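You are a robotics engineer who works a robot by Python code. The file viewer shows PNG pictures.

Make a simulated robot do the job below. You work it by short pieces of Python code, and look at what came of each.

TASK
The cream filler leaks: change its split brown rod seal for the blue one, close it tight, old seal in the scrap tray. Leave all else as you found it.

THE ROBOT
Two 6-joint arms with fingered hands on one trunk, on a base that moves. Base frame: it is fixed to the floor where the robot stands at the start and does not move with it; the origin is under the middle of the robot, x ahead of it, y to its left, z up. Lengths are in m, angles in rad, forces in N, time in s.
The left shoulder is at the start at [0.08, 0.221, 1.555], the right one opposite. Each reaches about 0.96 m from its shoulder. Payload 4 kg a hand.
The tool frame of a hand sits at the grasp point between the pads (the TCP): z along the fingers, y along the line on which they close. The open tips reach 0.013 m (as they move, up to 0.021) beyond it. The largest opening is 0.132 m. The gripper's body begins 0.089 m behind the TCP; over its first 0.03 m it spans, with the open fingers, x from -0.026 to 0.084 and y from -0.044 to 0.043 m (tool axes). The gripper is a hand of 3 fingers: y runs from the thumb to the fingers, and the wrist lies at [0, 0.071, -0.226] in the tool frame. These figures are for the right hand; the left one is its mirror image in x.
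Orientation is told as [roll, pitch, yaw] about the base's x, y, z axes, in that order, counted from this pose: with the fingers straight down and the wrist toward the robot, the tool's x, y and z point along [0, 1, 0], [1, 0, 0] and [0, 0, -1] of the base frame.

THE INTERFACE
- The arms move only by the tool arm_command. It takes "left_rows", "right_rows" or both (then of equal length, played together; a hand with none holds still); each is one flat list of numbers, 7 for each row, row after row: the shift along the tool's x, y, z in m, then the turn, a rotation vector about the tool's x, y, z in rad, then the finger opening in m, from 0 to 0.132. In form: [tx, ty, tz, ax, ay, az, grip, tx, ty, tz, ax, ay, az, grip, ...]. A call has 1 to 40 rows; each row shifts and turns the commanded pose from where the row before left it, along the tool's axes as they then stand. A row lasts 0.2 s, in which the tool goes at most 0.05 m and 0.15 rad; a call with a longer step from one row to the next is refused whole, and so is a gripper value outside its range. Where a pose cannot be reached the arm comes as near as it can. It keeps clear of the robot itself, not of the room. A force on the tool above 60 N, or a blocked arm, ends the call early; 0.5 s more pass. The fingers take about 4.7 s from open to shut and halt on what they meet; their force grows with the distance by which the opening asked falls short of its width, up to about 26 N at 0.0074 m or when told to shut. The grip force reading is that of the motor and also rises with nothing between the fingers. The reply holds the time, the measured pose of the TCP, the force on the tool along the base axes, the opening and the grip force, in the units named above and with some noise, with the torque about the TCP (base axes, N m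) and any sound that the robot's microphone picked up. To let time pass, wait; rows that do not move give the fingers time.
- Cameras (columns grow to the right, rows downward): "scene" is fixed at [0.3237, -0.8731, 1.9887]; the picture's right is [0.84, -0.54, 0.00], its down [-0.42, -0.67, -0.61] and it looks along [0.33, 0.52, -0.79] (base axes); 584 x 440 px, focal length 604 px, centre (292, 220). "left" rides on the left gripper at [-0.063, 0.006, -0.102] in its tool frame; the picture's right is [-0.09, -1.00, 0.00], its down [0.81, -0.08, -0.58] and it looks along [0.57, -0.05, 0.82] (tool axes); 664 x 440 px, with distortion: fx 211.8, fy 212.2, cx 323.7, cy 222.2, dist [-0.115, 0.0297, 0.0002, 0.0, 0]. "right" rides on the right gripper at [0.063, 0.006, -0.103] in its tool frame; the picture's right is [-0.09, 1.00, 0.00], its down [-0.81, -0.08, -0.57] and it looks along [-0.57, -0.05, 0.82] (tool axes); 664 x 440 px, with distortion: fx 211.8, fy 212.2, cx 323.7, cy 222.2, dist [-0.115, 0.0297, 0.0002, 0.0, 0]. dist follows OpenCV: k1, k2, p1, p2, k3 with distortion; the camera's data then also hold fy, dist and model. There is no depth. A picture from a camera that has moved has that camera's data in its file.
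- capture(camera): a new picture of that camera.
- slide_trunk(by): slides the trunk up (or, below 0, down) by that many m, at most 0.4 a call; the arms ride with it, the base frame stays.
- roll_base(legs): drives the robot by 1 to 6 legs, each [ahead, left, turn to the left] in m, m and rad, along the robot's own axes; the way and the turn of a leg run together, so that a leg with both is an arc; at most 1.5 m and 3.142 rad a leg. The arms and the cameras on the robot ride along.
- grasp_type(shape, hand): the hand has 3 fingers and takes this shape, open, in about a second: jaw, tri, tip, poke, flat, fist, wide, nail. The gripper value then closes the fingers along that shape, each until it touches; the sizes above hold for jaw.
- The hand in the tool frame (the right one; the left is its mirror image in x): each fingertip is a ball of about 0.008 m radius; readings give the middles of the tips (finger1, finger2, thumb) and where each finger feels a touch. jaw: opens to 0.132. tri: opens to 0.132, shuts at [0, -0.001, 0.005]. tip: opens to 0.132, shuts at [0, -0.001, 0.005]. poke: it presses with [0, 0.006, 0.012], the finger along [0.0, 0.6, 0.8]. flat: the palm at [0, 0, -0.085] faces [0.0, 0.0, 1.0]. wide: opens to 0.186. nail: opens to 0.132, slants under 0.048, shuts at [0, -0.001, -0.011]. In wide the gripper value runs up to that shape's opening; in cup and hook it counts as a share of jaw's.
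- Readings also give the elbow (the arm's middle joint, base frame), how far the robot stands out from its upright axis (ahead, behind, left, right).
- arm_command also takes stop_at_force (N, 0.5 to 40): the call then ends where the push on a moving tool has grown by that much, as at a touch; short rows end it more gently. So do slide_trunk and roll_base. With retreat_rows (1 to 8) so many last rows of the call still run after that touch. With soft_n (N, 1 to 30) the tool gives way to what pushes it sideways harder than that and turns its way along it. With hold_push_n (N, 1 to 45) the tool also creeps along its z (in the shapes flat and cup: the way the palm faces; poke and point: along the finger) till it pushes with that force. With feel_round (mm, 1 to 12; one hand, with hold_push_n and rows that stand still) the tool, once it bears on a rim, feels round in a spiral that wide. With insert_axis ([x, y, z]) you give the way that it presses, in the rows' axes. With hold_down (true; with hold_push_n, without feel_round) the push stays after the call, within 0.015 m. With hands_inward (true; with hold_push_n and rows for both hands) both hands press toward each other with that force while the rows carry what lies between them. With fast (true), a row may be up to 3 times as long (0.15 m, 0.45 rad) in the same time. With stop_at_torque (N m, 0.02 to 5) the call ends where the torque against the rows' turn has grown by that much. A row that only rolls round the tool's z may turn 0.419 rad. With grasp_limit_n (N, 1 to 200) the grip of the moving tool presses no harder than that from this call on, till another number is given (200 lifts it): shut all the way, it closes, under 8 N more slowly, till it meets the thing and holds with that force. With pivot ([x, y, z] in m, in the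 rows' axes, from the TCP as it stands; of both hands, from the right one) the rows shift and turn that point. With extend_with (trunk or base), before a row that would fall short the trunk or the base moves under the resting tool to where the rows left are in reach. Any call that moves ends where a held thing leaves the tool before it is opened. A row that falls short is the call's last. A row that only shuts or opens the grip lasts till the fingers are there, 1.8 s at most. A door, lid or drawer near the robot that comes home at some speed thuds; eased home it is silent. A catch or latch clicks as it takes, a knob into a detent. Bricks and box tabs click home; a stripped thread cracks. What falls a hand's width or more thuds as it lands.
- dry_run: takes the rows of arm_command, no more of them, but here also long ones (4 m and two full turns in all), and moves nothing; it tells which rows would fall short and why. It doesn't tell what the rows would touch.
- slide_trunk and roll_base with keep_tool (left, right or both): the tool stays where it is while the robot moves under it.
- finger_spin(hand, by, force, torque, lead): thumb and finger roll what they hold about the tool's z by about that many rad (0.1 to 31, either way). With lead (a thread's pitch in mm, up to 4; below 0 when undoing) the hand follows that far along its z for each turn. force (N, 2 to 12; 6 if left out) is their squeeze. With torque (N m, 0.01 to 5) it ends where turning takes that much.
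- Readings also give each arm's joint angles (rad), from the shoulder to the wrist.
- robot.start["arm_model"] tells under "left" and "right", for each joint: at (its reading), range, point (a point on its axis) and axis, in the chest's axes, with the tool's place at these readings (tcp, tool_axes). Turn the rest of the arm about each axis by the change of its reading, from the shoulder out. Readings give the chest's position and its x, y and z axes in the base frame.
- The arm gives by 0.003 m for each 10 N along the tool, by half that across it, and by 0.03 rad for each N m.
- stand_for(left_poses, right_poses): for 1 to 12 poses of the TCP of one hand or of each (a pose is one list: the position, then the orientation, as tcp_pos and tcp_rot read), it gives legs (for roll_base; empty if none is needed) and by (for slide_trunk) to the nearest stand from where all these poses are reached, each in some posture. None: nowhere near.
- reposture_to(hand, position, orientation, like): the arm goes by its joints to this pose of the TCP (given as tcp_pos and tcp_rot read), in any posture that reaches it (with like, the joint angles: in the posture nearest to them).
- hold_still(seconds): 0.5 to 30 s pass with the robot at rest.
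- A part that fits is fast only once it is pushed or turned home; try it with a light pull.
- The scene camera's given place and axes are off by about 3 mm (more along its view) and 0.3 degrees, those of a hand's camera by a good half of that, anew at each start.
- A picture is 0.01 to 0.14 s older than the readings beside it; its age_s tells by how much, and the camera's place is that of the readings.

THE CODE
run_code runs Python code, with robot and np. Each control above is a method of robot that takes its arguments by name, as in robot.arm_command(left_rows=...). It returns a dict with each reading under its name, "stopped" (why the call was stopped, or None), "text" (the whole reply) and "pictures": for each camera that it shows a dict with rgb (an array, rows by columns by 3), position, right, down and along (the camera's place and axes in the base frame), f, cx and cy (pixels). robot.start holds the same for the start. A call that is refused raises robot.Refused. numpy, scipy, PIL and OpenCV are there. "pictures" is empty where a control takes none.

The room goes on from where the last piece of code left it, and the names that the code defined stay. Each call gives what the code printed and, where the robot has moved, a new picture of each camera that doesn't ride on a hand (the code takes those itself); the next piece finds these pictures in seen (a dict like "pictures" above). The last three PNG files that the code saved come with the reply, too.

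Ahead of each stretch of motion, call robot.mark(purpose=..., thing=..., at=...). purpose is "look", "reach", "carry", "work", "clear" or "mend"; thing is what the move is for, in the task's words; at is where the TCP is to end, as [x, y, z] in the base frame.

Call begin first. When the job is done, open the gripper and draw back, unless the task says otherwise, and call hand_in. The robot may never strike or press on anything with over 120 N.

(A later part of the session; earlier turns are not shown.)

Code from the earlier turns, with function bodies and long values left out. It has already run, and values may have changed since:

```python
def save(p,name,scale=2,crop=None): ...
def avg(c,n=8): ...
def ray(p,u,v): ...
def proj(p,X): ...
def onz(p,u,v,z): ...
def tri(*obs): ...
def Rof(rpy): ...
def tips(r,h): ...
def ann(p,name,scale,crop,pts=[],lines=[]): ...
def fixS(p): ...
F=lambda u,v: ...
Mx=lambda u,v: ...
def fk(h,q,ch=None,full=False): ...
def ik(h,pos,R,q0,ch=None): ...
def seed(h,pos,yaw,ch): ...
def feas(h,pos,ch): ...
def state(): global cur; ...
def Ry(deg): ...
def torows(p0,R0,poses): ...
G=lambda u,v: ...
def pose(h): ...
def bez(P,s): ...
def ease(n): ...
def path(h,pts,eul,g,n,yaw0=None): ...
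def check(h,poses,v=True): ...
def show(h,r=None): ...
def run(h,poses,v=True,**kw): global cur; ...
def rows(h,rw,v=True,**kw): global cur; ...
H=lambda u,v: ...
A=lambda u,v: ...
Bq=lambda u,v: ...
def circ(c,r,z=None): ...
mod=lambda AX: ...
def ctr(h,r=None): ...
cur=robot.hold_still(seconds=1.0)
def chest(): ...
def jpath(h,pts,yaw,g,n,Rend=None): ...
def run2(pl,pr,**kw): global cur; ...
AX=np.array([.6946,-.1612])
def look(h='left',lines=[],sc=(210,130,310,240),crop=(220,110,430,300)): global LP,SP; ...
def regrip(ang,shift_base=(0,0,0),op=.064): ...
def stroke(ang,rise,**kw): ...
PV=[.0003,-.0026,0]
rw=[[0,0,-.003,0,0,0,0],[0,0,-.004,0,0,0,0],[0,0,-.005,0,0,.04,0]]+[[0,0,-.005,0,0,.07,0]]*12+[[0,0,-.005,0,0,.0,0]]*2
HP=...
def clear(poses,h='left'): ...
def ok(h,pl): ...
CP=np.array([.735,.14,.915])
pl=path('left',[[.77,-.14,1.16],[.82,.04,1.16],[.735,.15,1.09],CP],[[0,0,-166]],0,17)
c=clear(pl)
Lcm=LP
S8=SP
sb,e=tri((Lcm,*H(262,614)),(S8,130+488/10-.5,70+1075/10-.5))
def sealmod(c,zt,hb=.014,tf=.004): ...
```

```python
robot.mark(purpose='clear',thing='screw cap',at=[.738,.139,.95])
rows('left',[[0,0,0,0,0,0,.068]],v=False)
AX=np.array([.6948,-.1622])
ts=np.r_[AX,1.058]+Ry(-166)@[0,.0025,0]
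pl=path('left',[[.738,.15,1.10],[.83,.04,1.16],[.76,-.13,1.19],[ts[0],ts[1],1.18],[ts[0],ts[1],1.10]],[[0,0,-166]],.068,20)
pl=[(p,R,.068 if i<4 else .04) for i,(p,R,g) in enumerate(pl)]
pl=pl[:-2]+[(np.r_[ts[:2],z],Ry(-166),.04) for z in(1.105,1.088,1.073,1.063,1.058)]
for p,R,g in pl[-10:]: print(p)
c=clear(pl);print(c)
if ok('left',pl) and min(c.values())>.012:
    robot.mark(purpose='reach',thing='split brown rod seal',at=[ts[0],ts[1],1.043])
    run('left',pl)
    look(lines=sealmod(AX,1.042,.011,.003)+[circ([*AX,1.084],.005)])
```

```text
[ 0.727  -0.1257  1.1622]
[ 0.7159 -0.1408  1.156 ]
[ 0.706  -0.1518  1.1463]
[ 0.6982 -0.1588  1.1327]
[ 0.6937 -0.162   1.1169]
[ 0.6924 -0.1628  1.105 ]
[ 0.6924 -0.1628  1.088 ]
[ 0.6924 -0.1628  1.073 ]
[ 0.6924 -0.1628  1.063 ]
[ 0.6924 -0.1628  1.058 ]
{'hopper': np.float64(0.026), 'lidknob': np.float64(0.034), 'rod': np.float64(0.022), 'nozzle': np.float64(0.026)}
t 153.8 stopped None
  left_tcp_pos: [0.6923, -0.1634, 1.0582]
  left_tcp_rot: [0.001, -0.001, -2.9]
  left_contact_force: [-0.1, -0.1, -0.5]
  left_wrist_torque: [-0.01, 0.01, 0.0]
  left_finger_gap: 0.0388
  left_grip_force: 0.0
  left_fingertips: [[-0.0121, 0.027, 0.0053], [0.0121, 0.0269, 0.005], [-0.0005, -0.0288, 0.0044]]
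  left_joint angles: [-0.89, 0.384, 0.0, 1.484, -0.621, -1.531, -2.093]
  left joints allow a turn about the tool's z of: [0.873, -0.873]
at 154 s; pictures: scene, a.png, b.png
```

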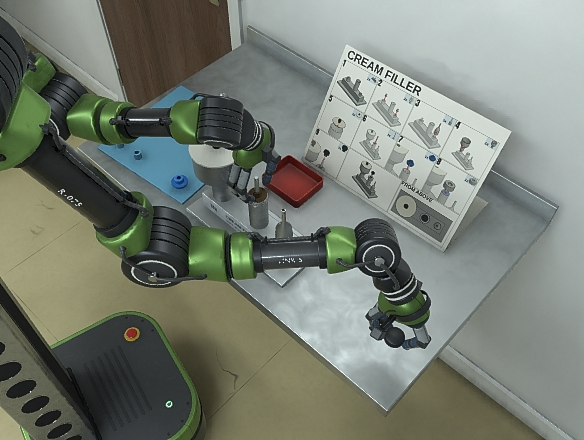

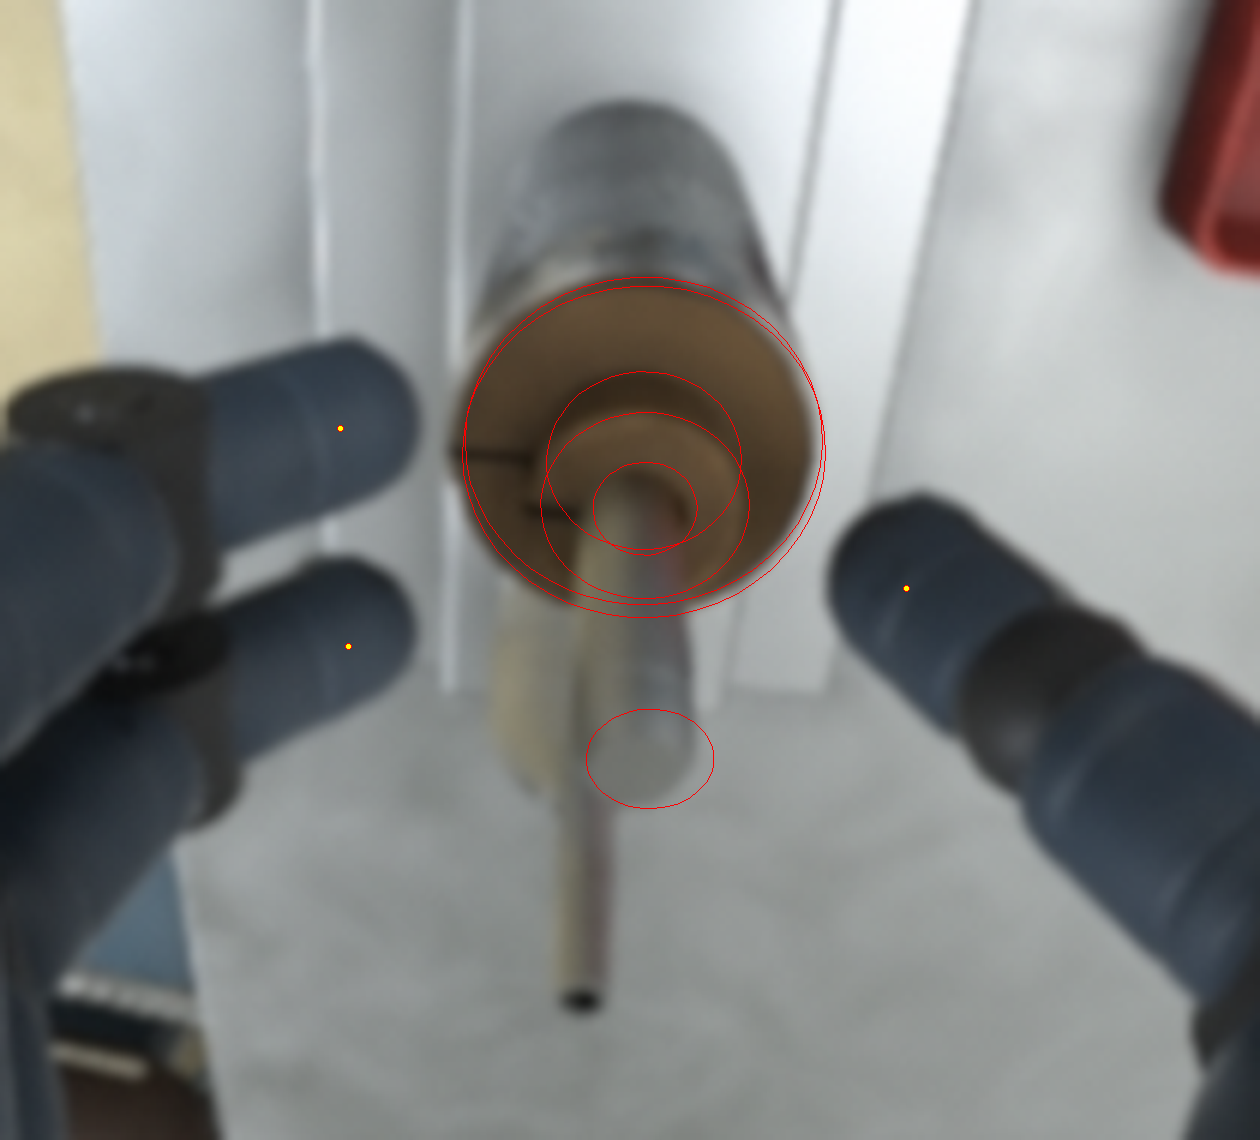

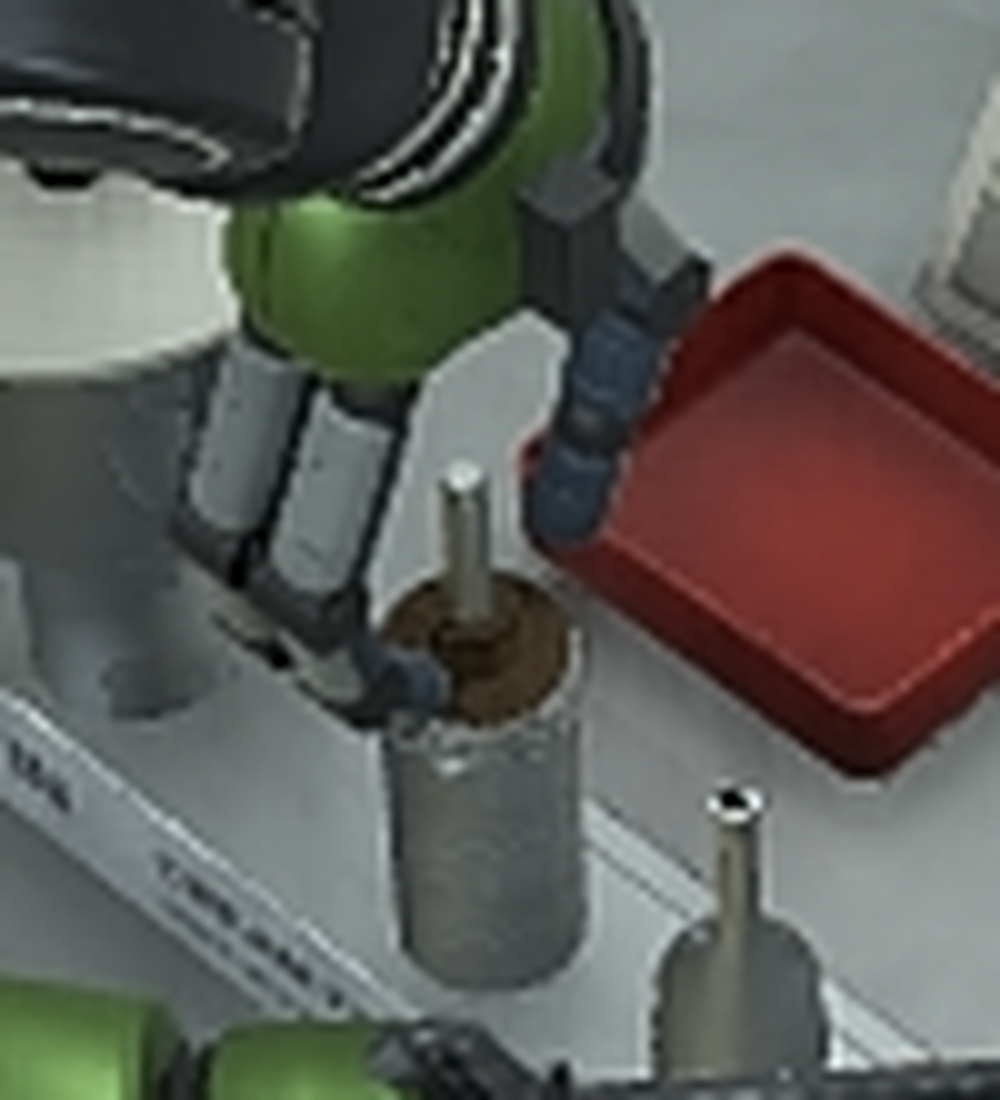

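```python
Lb0=LP;b0=cur
rows('left',[[0,0,.004,0,0,0,.026],[0,0,.003,0,0,0,.026],[0,0,.003,0,0,0,.026]]+[[0,0,.0013,0,0,0,.026]]*8,stop_at_force=2)
look(lines=sealmod(AX,1.042,.011,.003))
```

```text
t 155.3 stopped stopped in row 5 (left hand): the force on the tool changed by as much as was asked; the commanded pose now lies on the row's line, as far along as the tool got
  left_tcp_pos: [0.6926, -0.1641, 1.0487]
  left_tcp_rot: [0.001, -0.001, -2.9]
  left_contact_force: [0.2, -0.9, 0.9]
  left_wrist_torque: [0.01, -0.01, 0.04]
  left_finger_gap: 0.0264
  left_grip_force: 0.0
  left_fingertips: [[-0.0126, 0.0211, 0.0059], [0.0117, 0.0211, 0.0048], [0.0005, -0.0238, 0.0056]]
  left_joint angles: [-0.892, 0.38, 0.0, 1.461, -0.621, -1.511, -2.077]
  left joints allow a turn about the tool's z of: [0.873, -0.873]
  stopped in row 5 (left hand): the force on the tool changed by as much as was asked; the commanded pose now lies on the row's line, as far along as the tool got
at 155 s; pictures: scene, a.png, b.png
```

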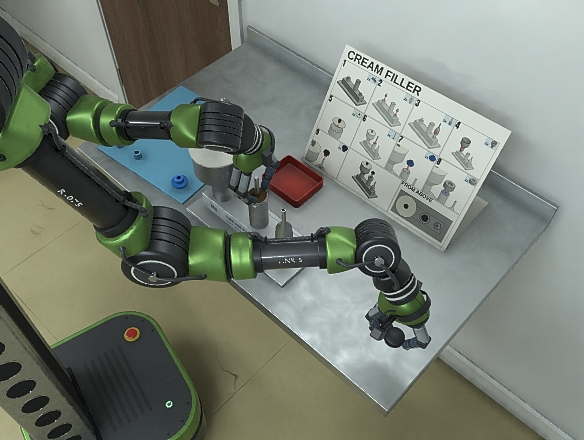

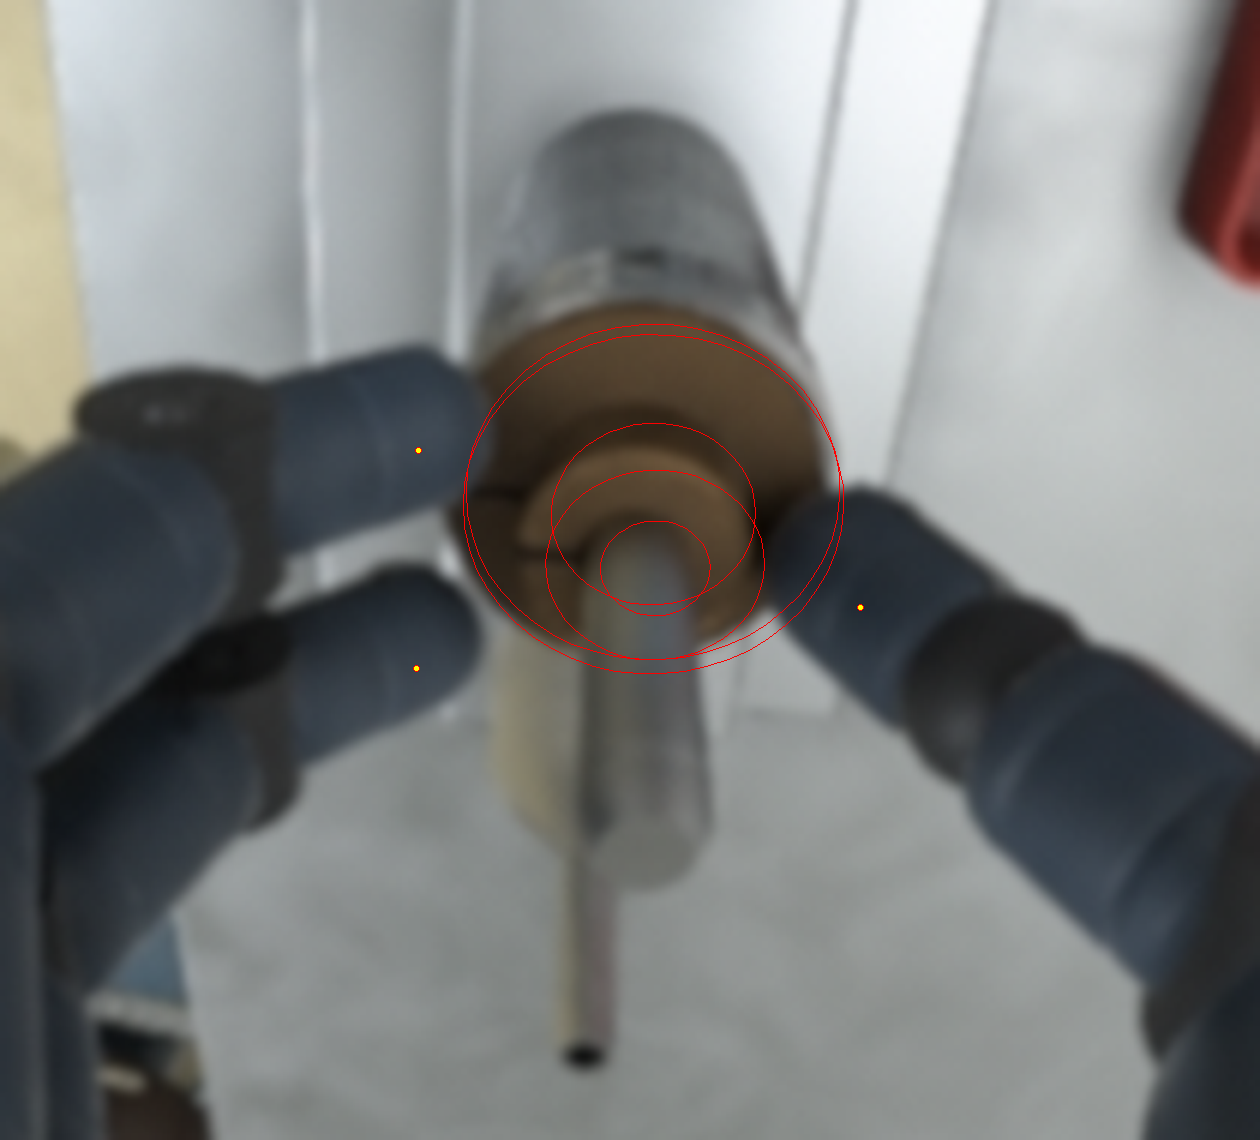

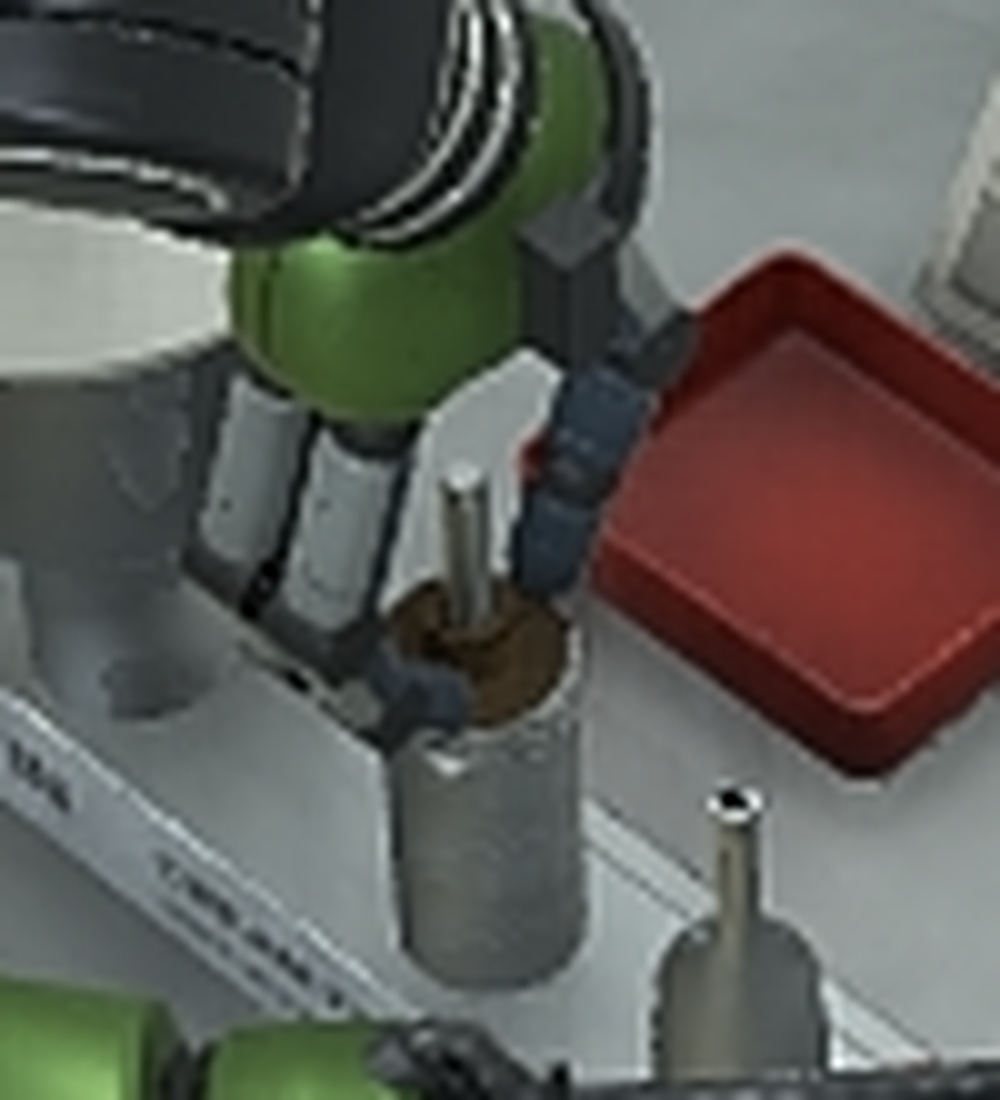

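```python
rows('left',[[0,0,.001,0,0,0,.026]]*9+[[0,0,0,0,0,0,.026]]*2,stop_at_force=3.5)
look(lines=sealmod(AX,1.042,.011,.003))
```

```text
t 157.4 stopped stopped in row 8 (left hand): the force on the tool changed by as much as was asked; the commanded pose now lies on the row's line, as far along as the tool got
  left_tcp_pos: [0.695, -0.1657, 1.0456]
  left_tcp_rot: [0.001, 0.0, -2.9]
  left_contact_force: [0.1, 0.8, 2.9]
  left_wrist_torque: [0.0, -0.01, 0.02]
  left_finger_gap: 0.0253
  left_grip_force: 0.0
  left_fingertips: [[-0.0126, 0.0211, 0.0059], [0.0117, 0.0211, 0.0048], [0.0001, -0.0226, 0.004]]
  left_touch: [-, -, [0.0007, -0.0198, 0.0124]]
  left_joint angles: [-0.892, 0.38, 0.0, 1.454, -0.625, -1.504, -2.072]
  left joints allow a turn about the tool's z of: [0.873, -0.873]
  stopped in row 8 (left hand): the force on the tool changed by as much as was asked; the commanded pose now lies on the row's line, as far along as the tool got
at 157 s; pictures: scene, a.png, b.png
```

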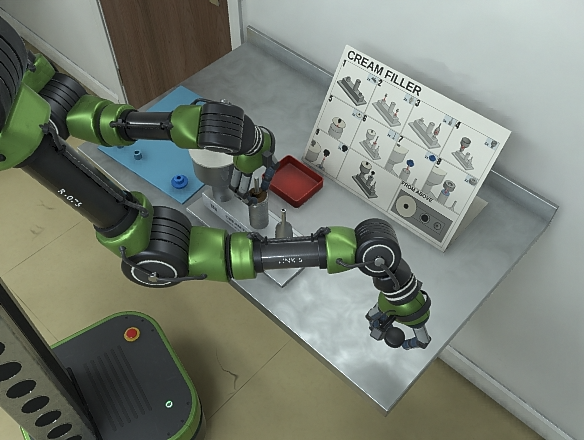

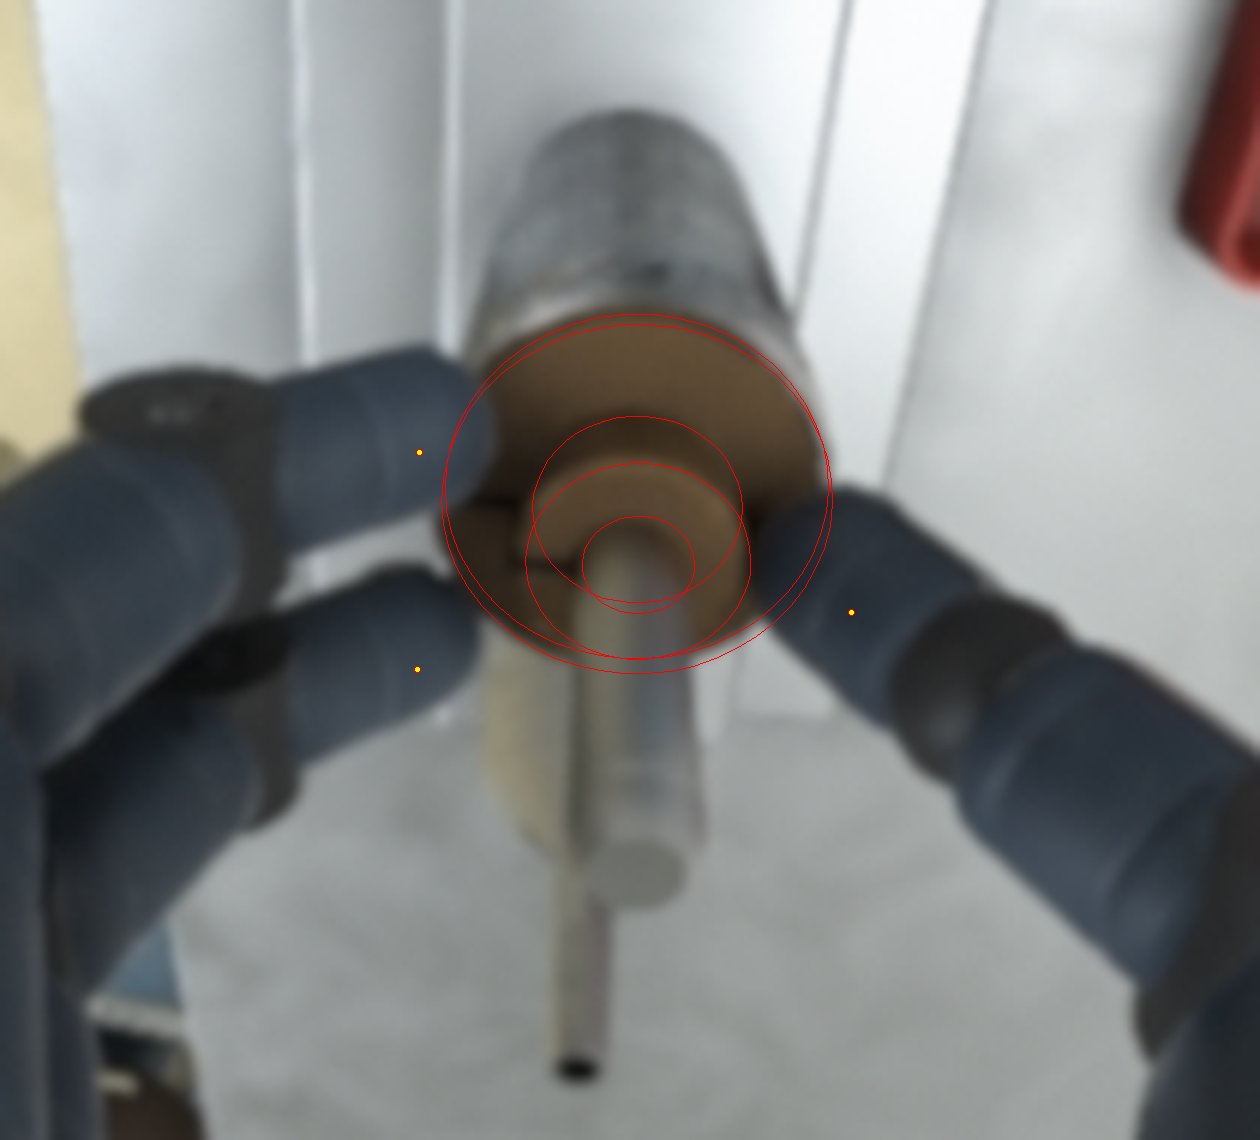

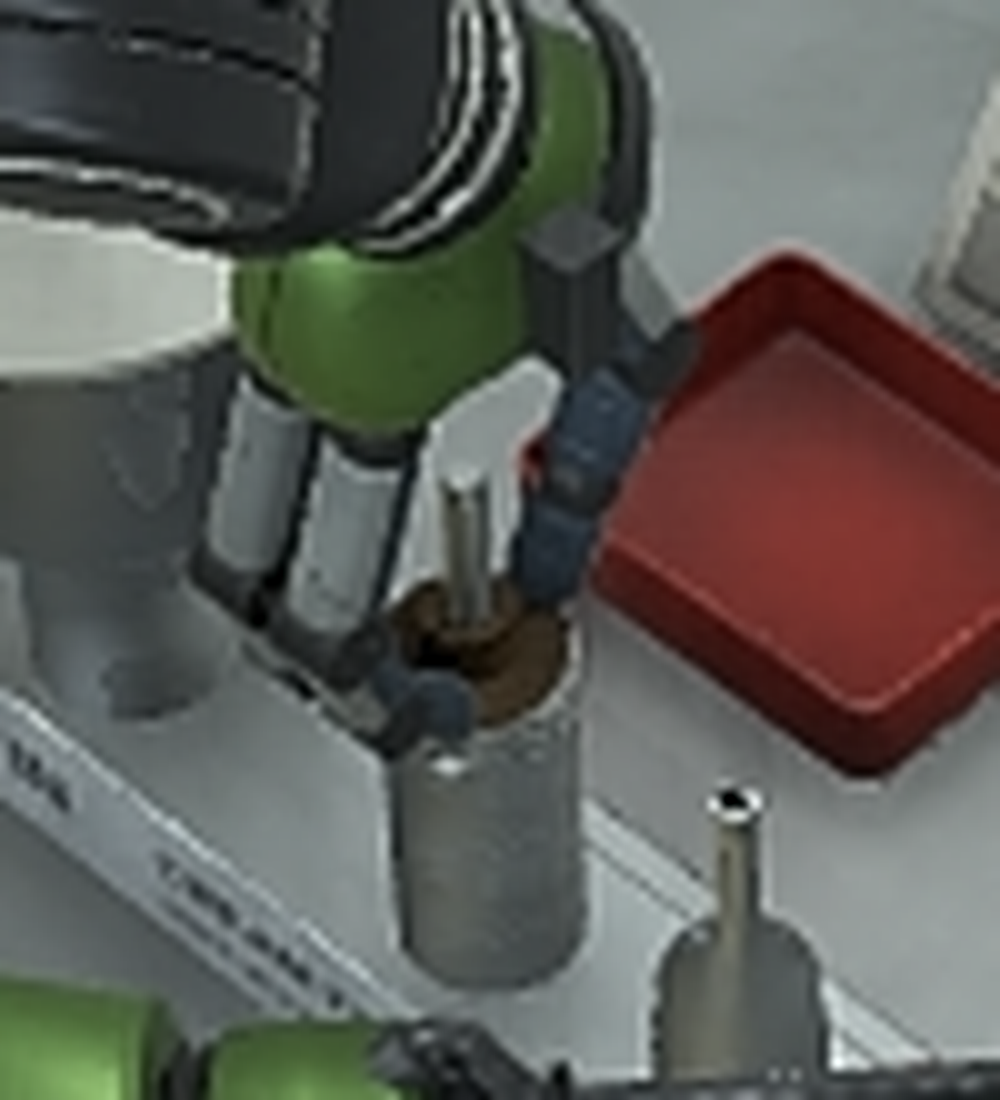

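```python
rows('left',[[-.0008,.0013,-.0005,0,0,0,.0]]+[[0]*7]*5,grasp_limit_n=16)
print(ctr('left'))
look(lines=[]);Lb1=LP;b1=cur
```

```text
t 158.8 stopped None
  left_tcp_pos: [0.6937, -0.1643, 1.0464]
  left_tcp_rot: [0.003, 0.0, -2.9]
  left_contact_force: [3.5, -1.1, 1.6]
  left_mean force: [2.39, -0.73, 2.34]
  left_wrist_torque: [-0.03, -0.02, -0.02]
  left_finger_gap: 0.0203
  left_grip_force: 16.2
  left_fingertips: [[-0.0119, 0.0191, 0.0055], [0.0126, 0.0177, 0.0049], [-0.0001, -0.0184, 0.0038]]
  left_touch: [[-0.0067, 0.0182, 0.0133], [0.007, 0.0167, 0.0139], [-0.0013, -0.0202, 0.0131]]
  left_joint angles: [-0.892, 0.379, 0.0, 1.459, -0.623, -1.506, -2.072]
  left joints allow a turn about the tool's z of: [0.873, -0.873]
(array([-0.0006,  0.0021,  0.0047]), 0.0205, array([ 0.6916, -0.1642,  1.0417]))
at 159 s; pictures: scene, a.png, b.png
```

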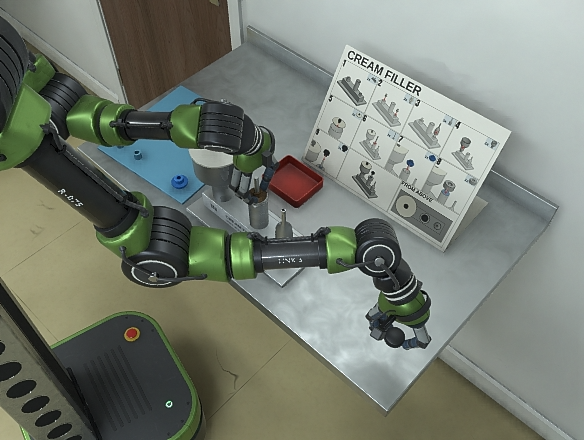

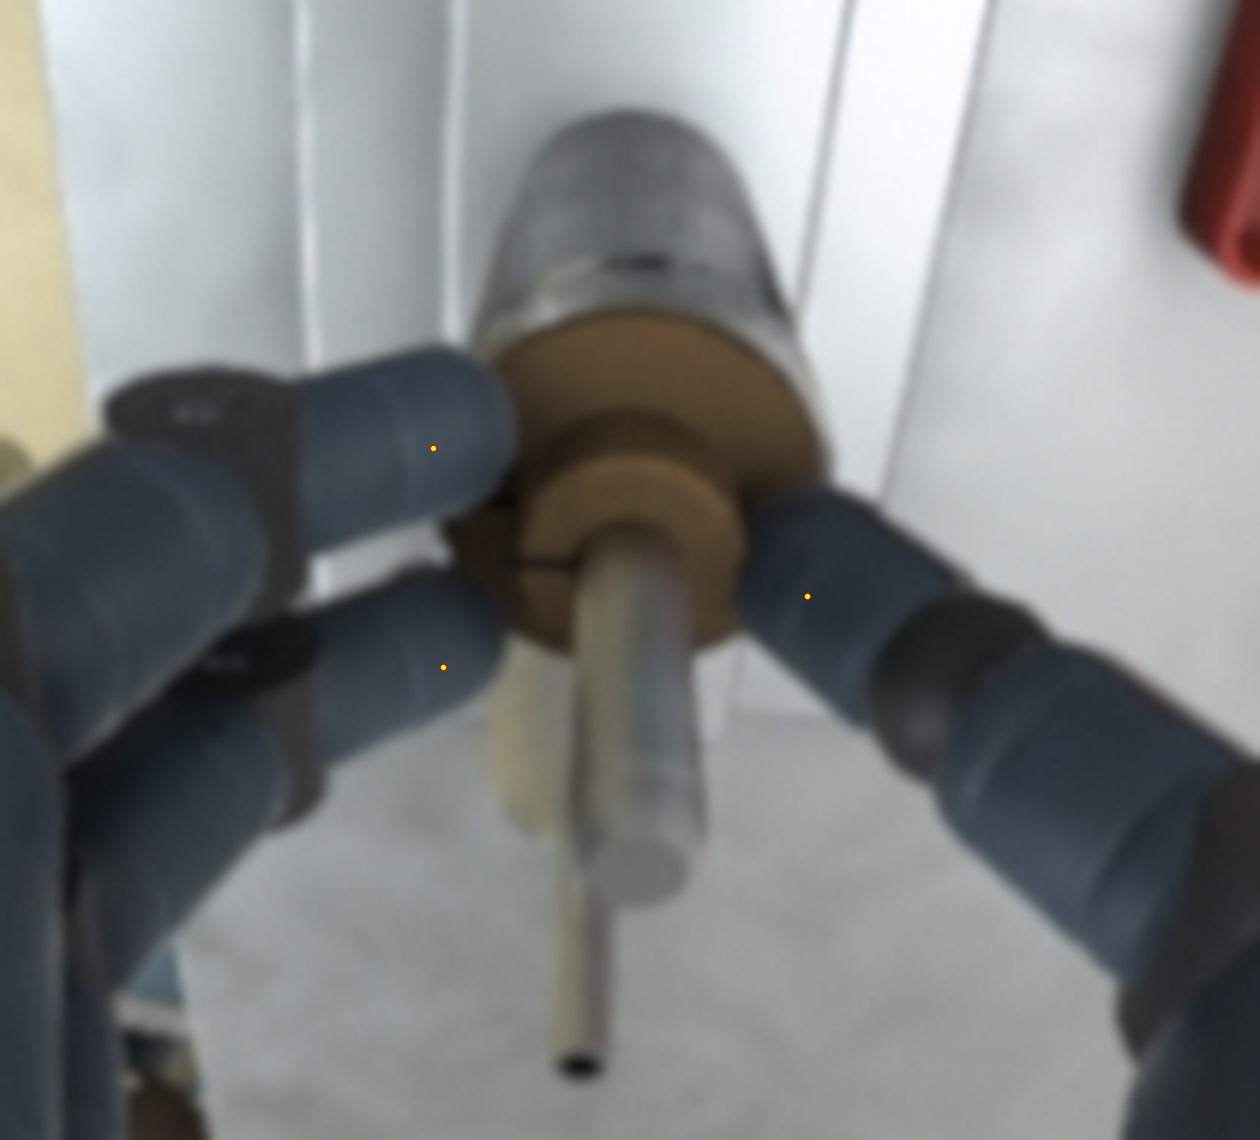

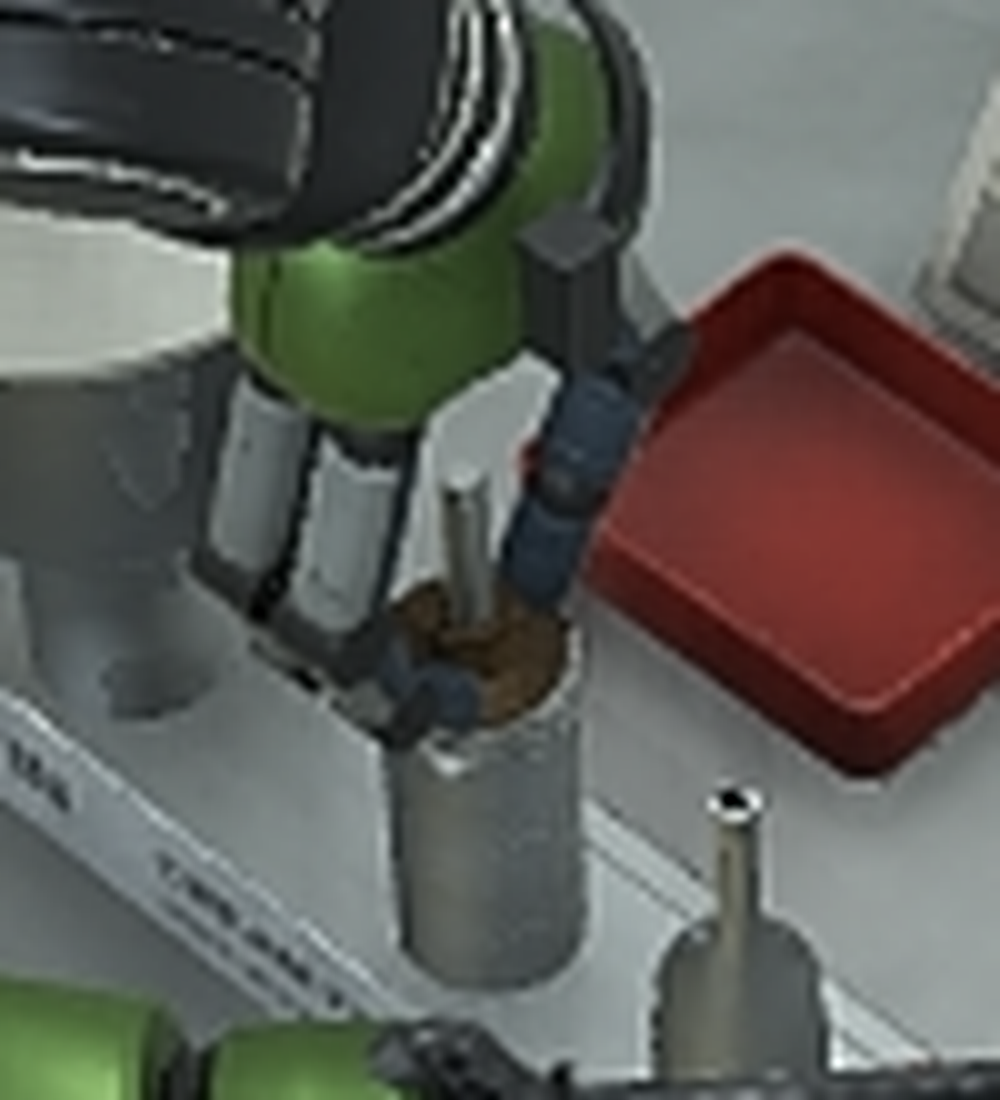

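```python
rows('left',[[0,0,-.001,0,0,0,.0]]+[[0]*7]*5)
print(ctr('left'))
look(lines=[]);Lb1=LP;b1=cur
```

```text
t 160.1 stopped None
  left_tcp_pos: [0.6937, -0.1643, 1.0464]
  left_tcp_rot: [0.003, 0.0, -2.9]
  left_contact_force: [3.7, -1.8, 1.7]
  left_mean force: [3.23, -0.96, 2.23]
  left_wrist_torque: [0.0, 0.03, 0.0]
  left_finger_gap: 0.0203
  left_grip_force: 15.9
  left_fingertips: [[-0.0119, 0.0191, 0.0055], [0.0126, 0.0177, 0.0049], [-0.0001, -0.0184, 0.0038]]
  left_touch: [[-0.0067, 0.0182, 0.014], [0.0077, 0.0166, 0.0125], [-0.0009, -0.0205, 0.0122]]
  left_joint angles: [-0.892, 0.379, 0.0, 1.459, -0.623, -1.506, -2.072]
  left joints allow a turn about the tool's z of: [0.873, -0.873]
(array([-0.0006,  0.0021,  0.0047]), 0.0205, array([ 0.6916, -0.1642,  1.0417]))
at 160 s; pictures: scene, a.png, b.png
```

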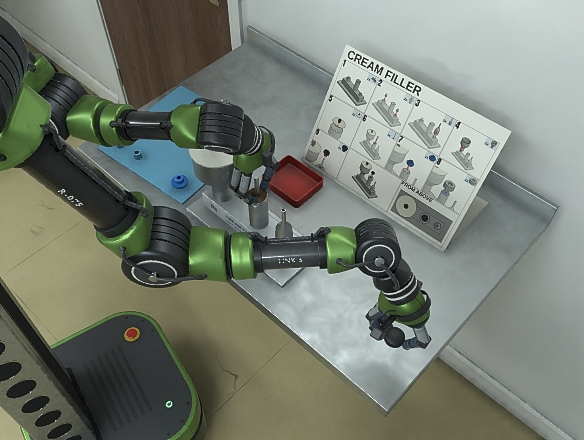

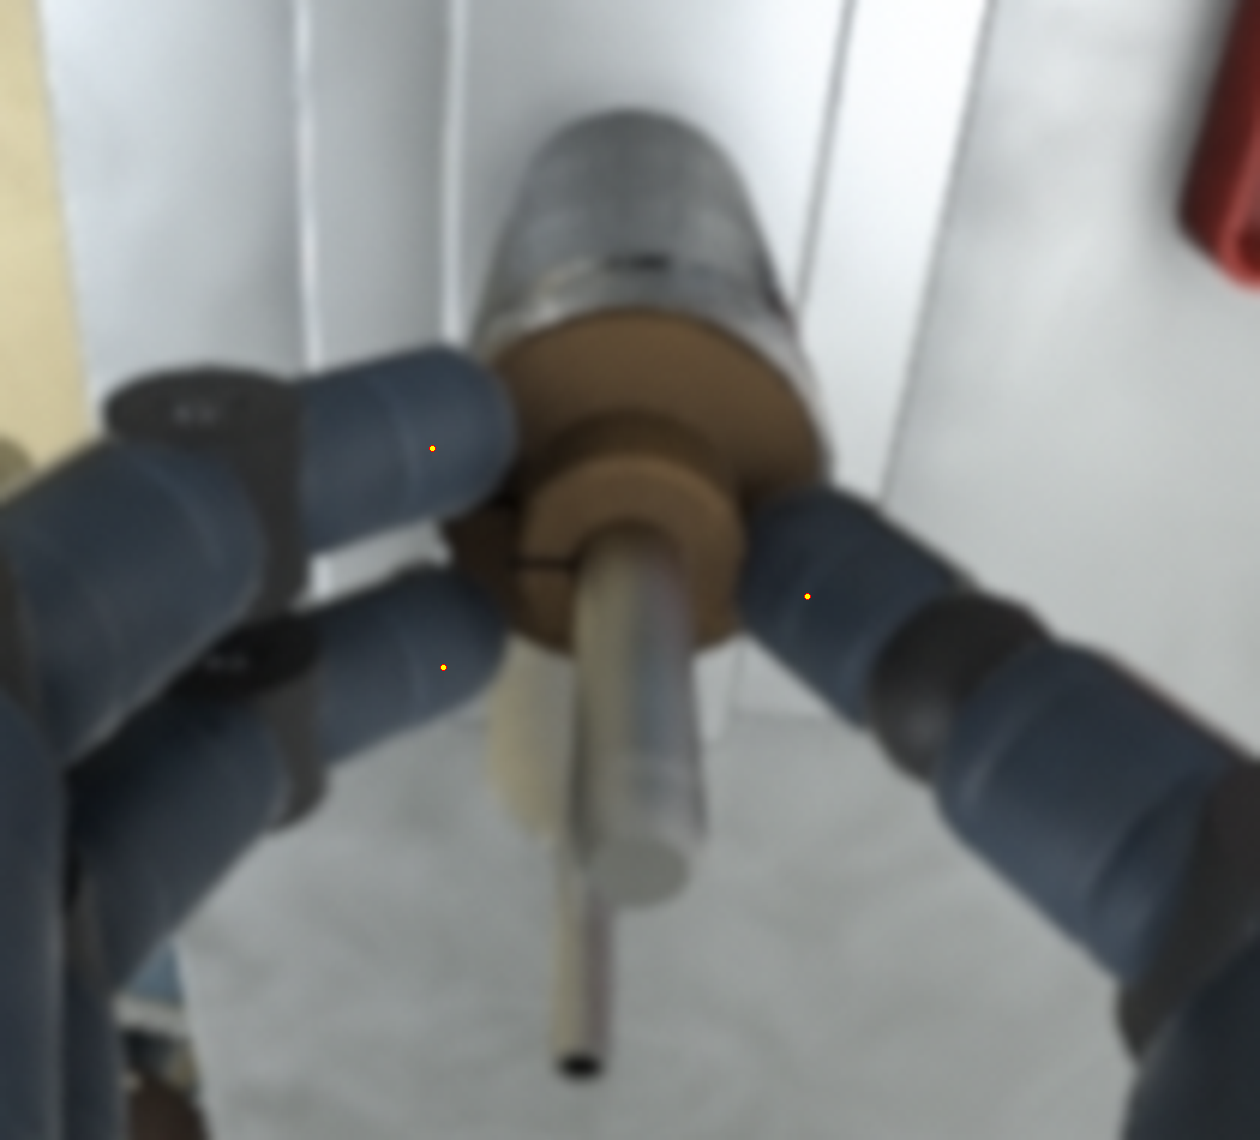

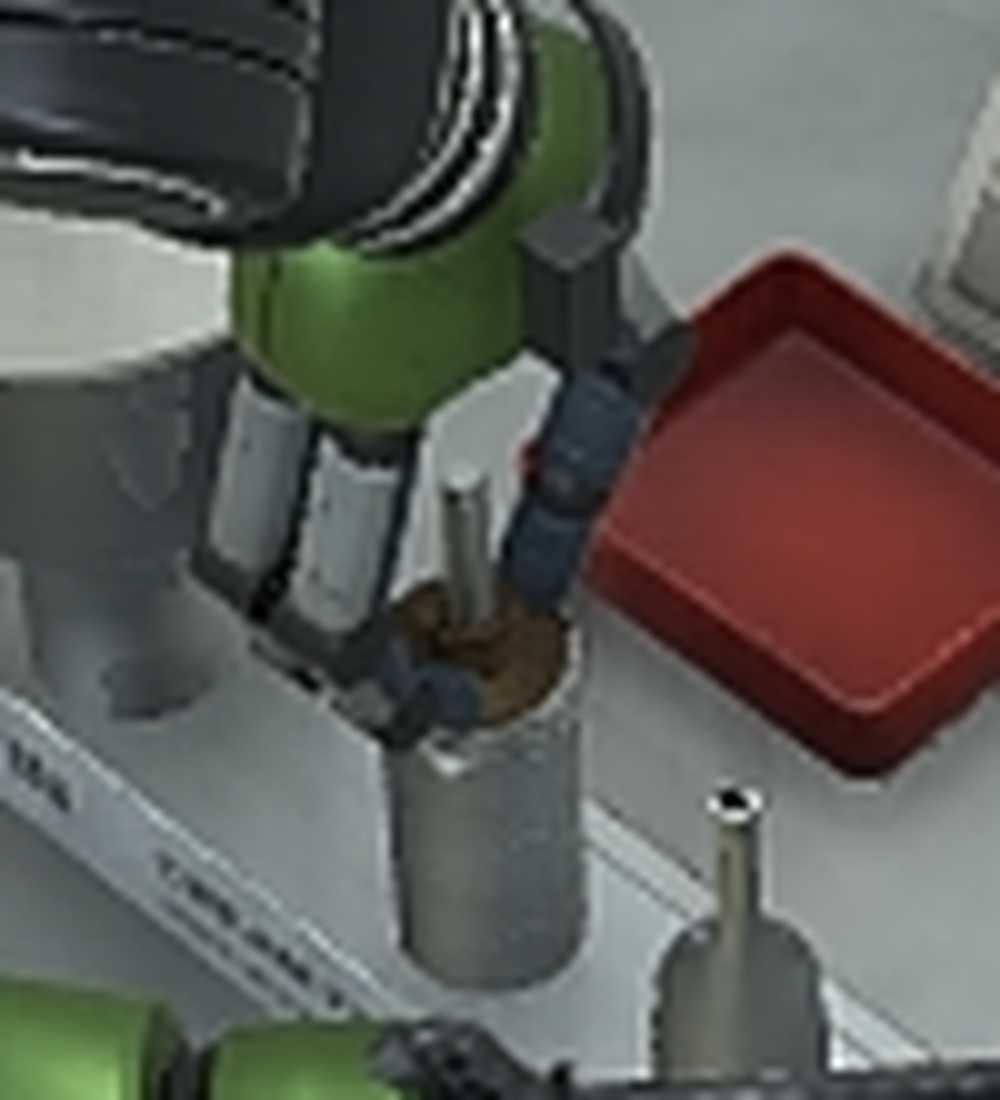

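```python
rows('left',[[0,-.0003,-.0008,0,0,0,.0],[0,-.0003,-.0007,0,0,0,.0]]+[[0]*7]*5)
print(ctr('left'))
look(lines=[]);Lb1=LP;b1=cur
```

```text
t 161.6 stopped None
  left_tcp_pos: [0.6928, -0.1635, 1.0475]
  left_tcp_rot: [0.003, 0.0, -2.9]
  left_contact_force: [0.4, -1.3, -1.4]
  left_mean force: [1.45, -1.22, -0.61]
  left_wrist_torque: [-0.02, -0.06, 0.01]
  left_finger_gap: 0.0206
  left_grip_force: 16.5
  left_fingertips: [[-0.0119, 0.0191, 0.0055], [0.0126, 0.0177, 0.0049], [-0.0001, -0.0184, 0.0038]]
  left_touch: [[-0.007, 0.0174, 0.0141], [0.0073, 0.0175, 0.0139], [-0.0006, -0.0187, 0.0129]]
  left_joint angles: [-0.89, 0.379, 0.0, 1.463, -0.621, -1.508, -2.075]
  left joints allow a turn about the tool's z of: [0.873, -0.873]
(array([-0.0006,  0.0021,  0.0047]), 0.0205, array([ 0.6907, -0.1634,  1.0428]))
at 162 s; pictures: scene, a.png, b.png
```

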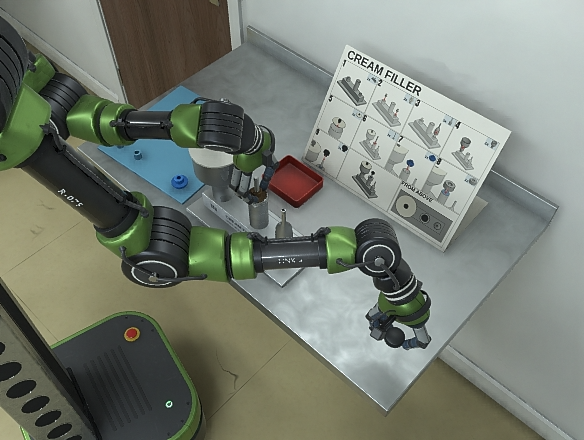

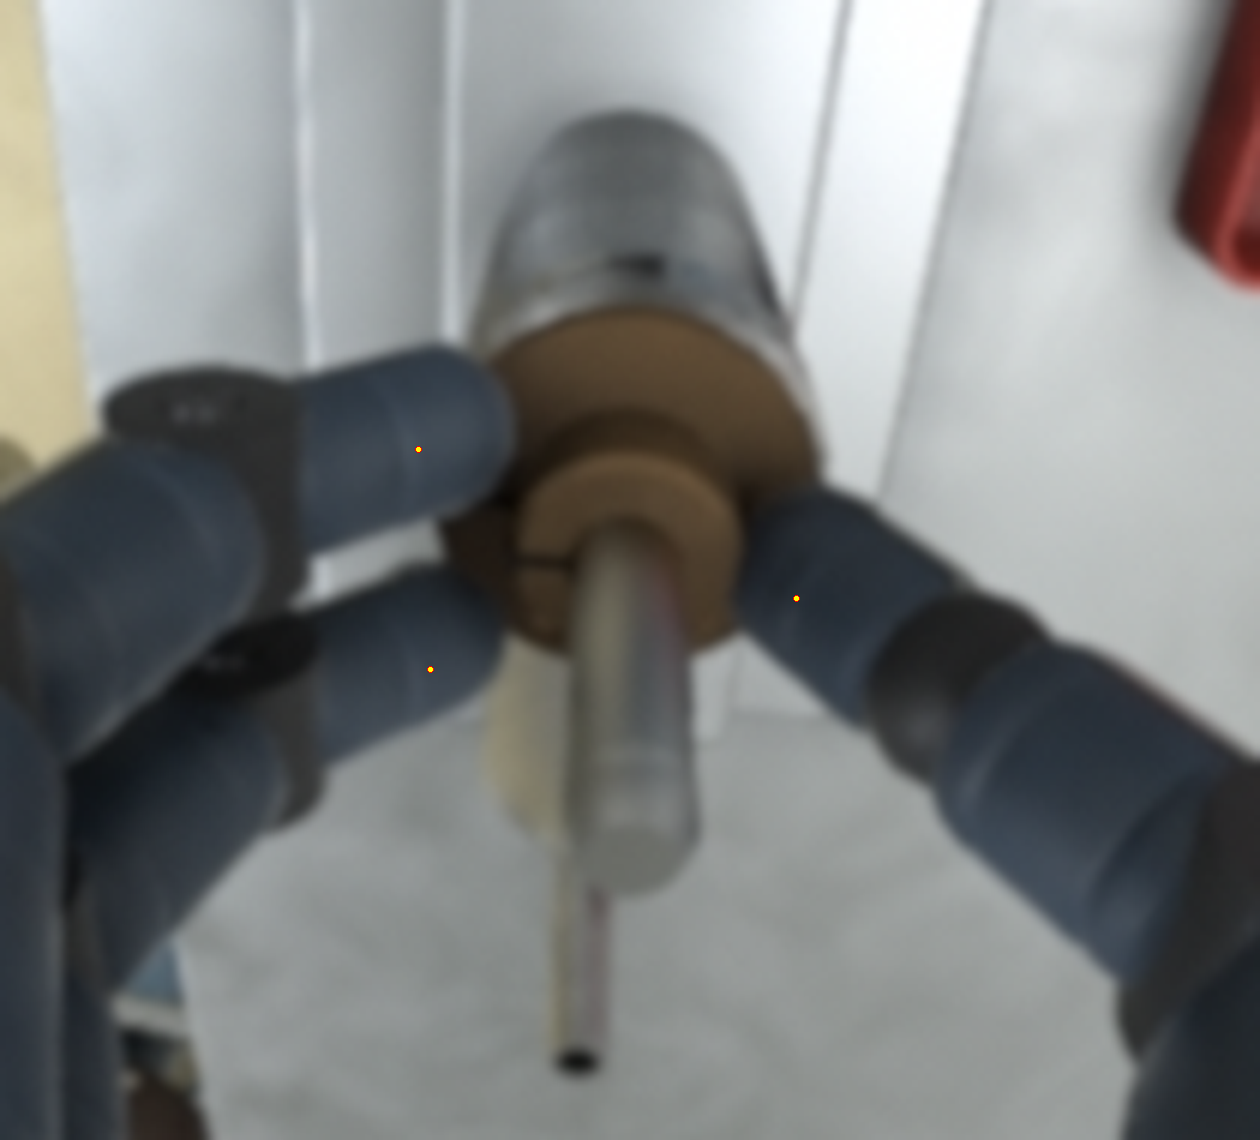

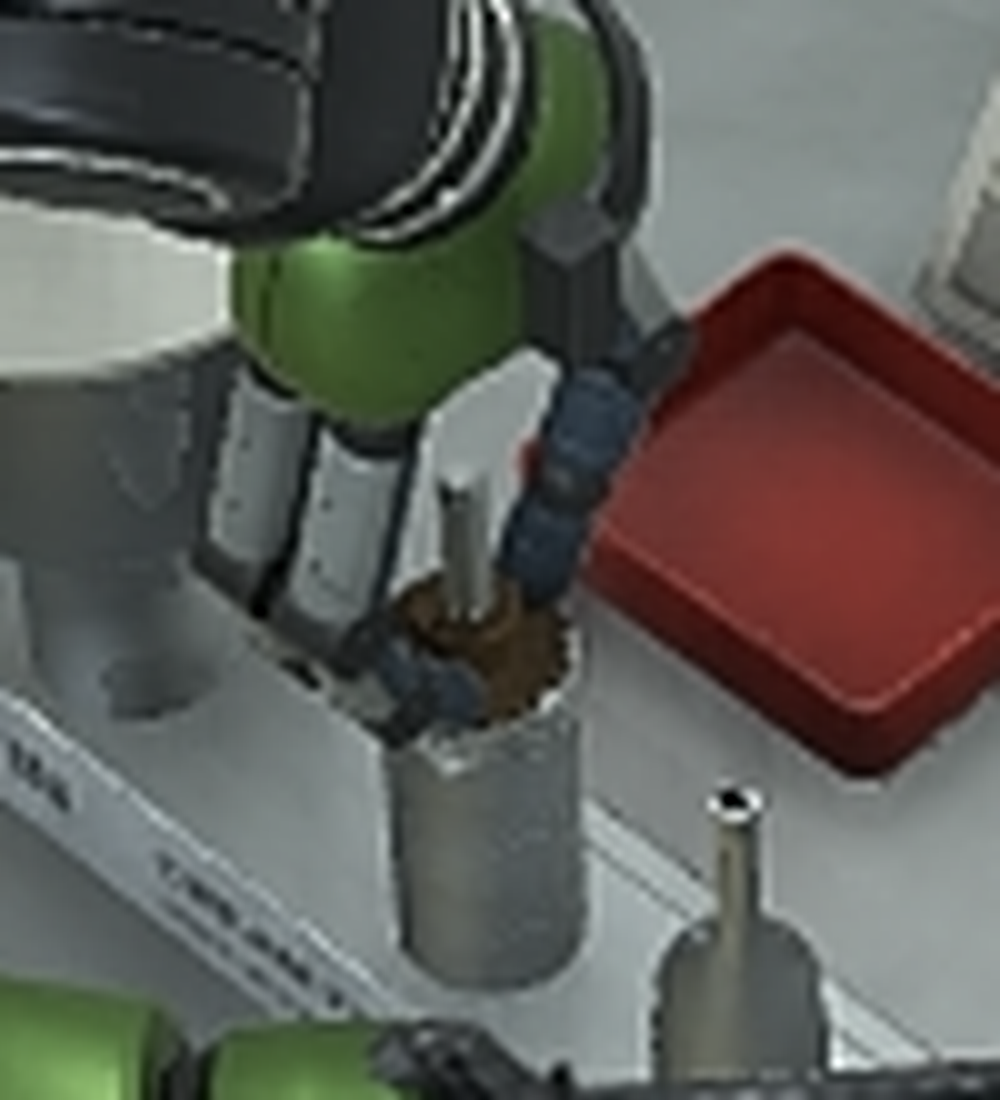

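```python
robot.mark(purpose='mend',thing='split brown rod seal',at=list(cur['left_tcp_pos']))
rows('left',[[0,0,0,0,0,0,.026],[0,.0008,-.0003,0,0,0,.026]]+[[0]*7]*5)
print(ctr('left'))
look(lines=[]);Lb1=LP;b1=cur
```

```text
t 164.6 stopped None
  left_tcp_pos: [0.6932, -0.1632, 1.0481]
  left_tcp_rot: [0.001, 0.0, -2.9]
  left_contact_force: [2.1, -0.4, 0.9]
  left_mean force: [1.79, -0.72, -0.04]
  left_wrist_torque: [0.01, -0.01, -0.03]
  left_finger_gap: 0.0158
  left_grip_force: 16.9
  left_fingertips: [[-0.012, 0.0125, 0.0045], [0.0125, 0.0099, 0.0046], [0.0002, -0.0168, 0.004]]
  left_touch: [[-0.0078, 0.008, 0.0043], [0.0072, 0.006, 0.0048], [-0.0002, -0.0125, 0.0045]]
  left_joint angles: [-0.892, 0.377, 0.0, 1.466, -0.623, -1.511, -2.077]
  left joints allow a turn about the tool's z of: [0.873, -0.873]
(array([-0.0009, -0.0001,  0.0044]), 0.0168, array([ 0.6931, -0.1623,  1.0437]))
at 165 s; pictures: scene, a.png, b.png
```

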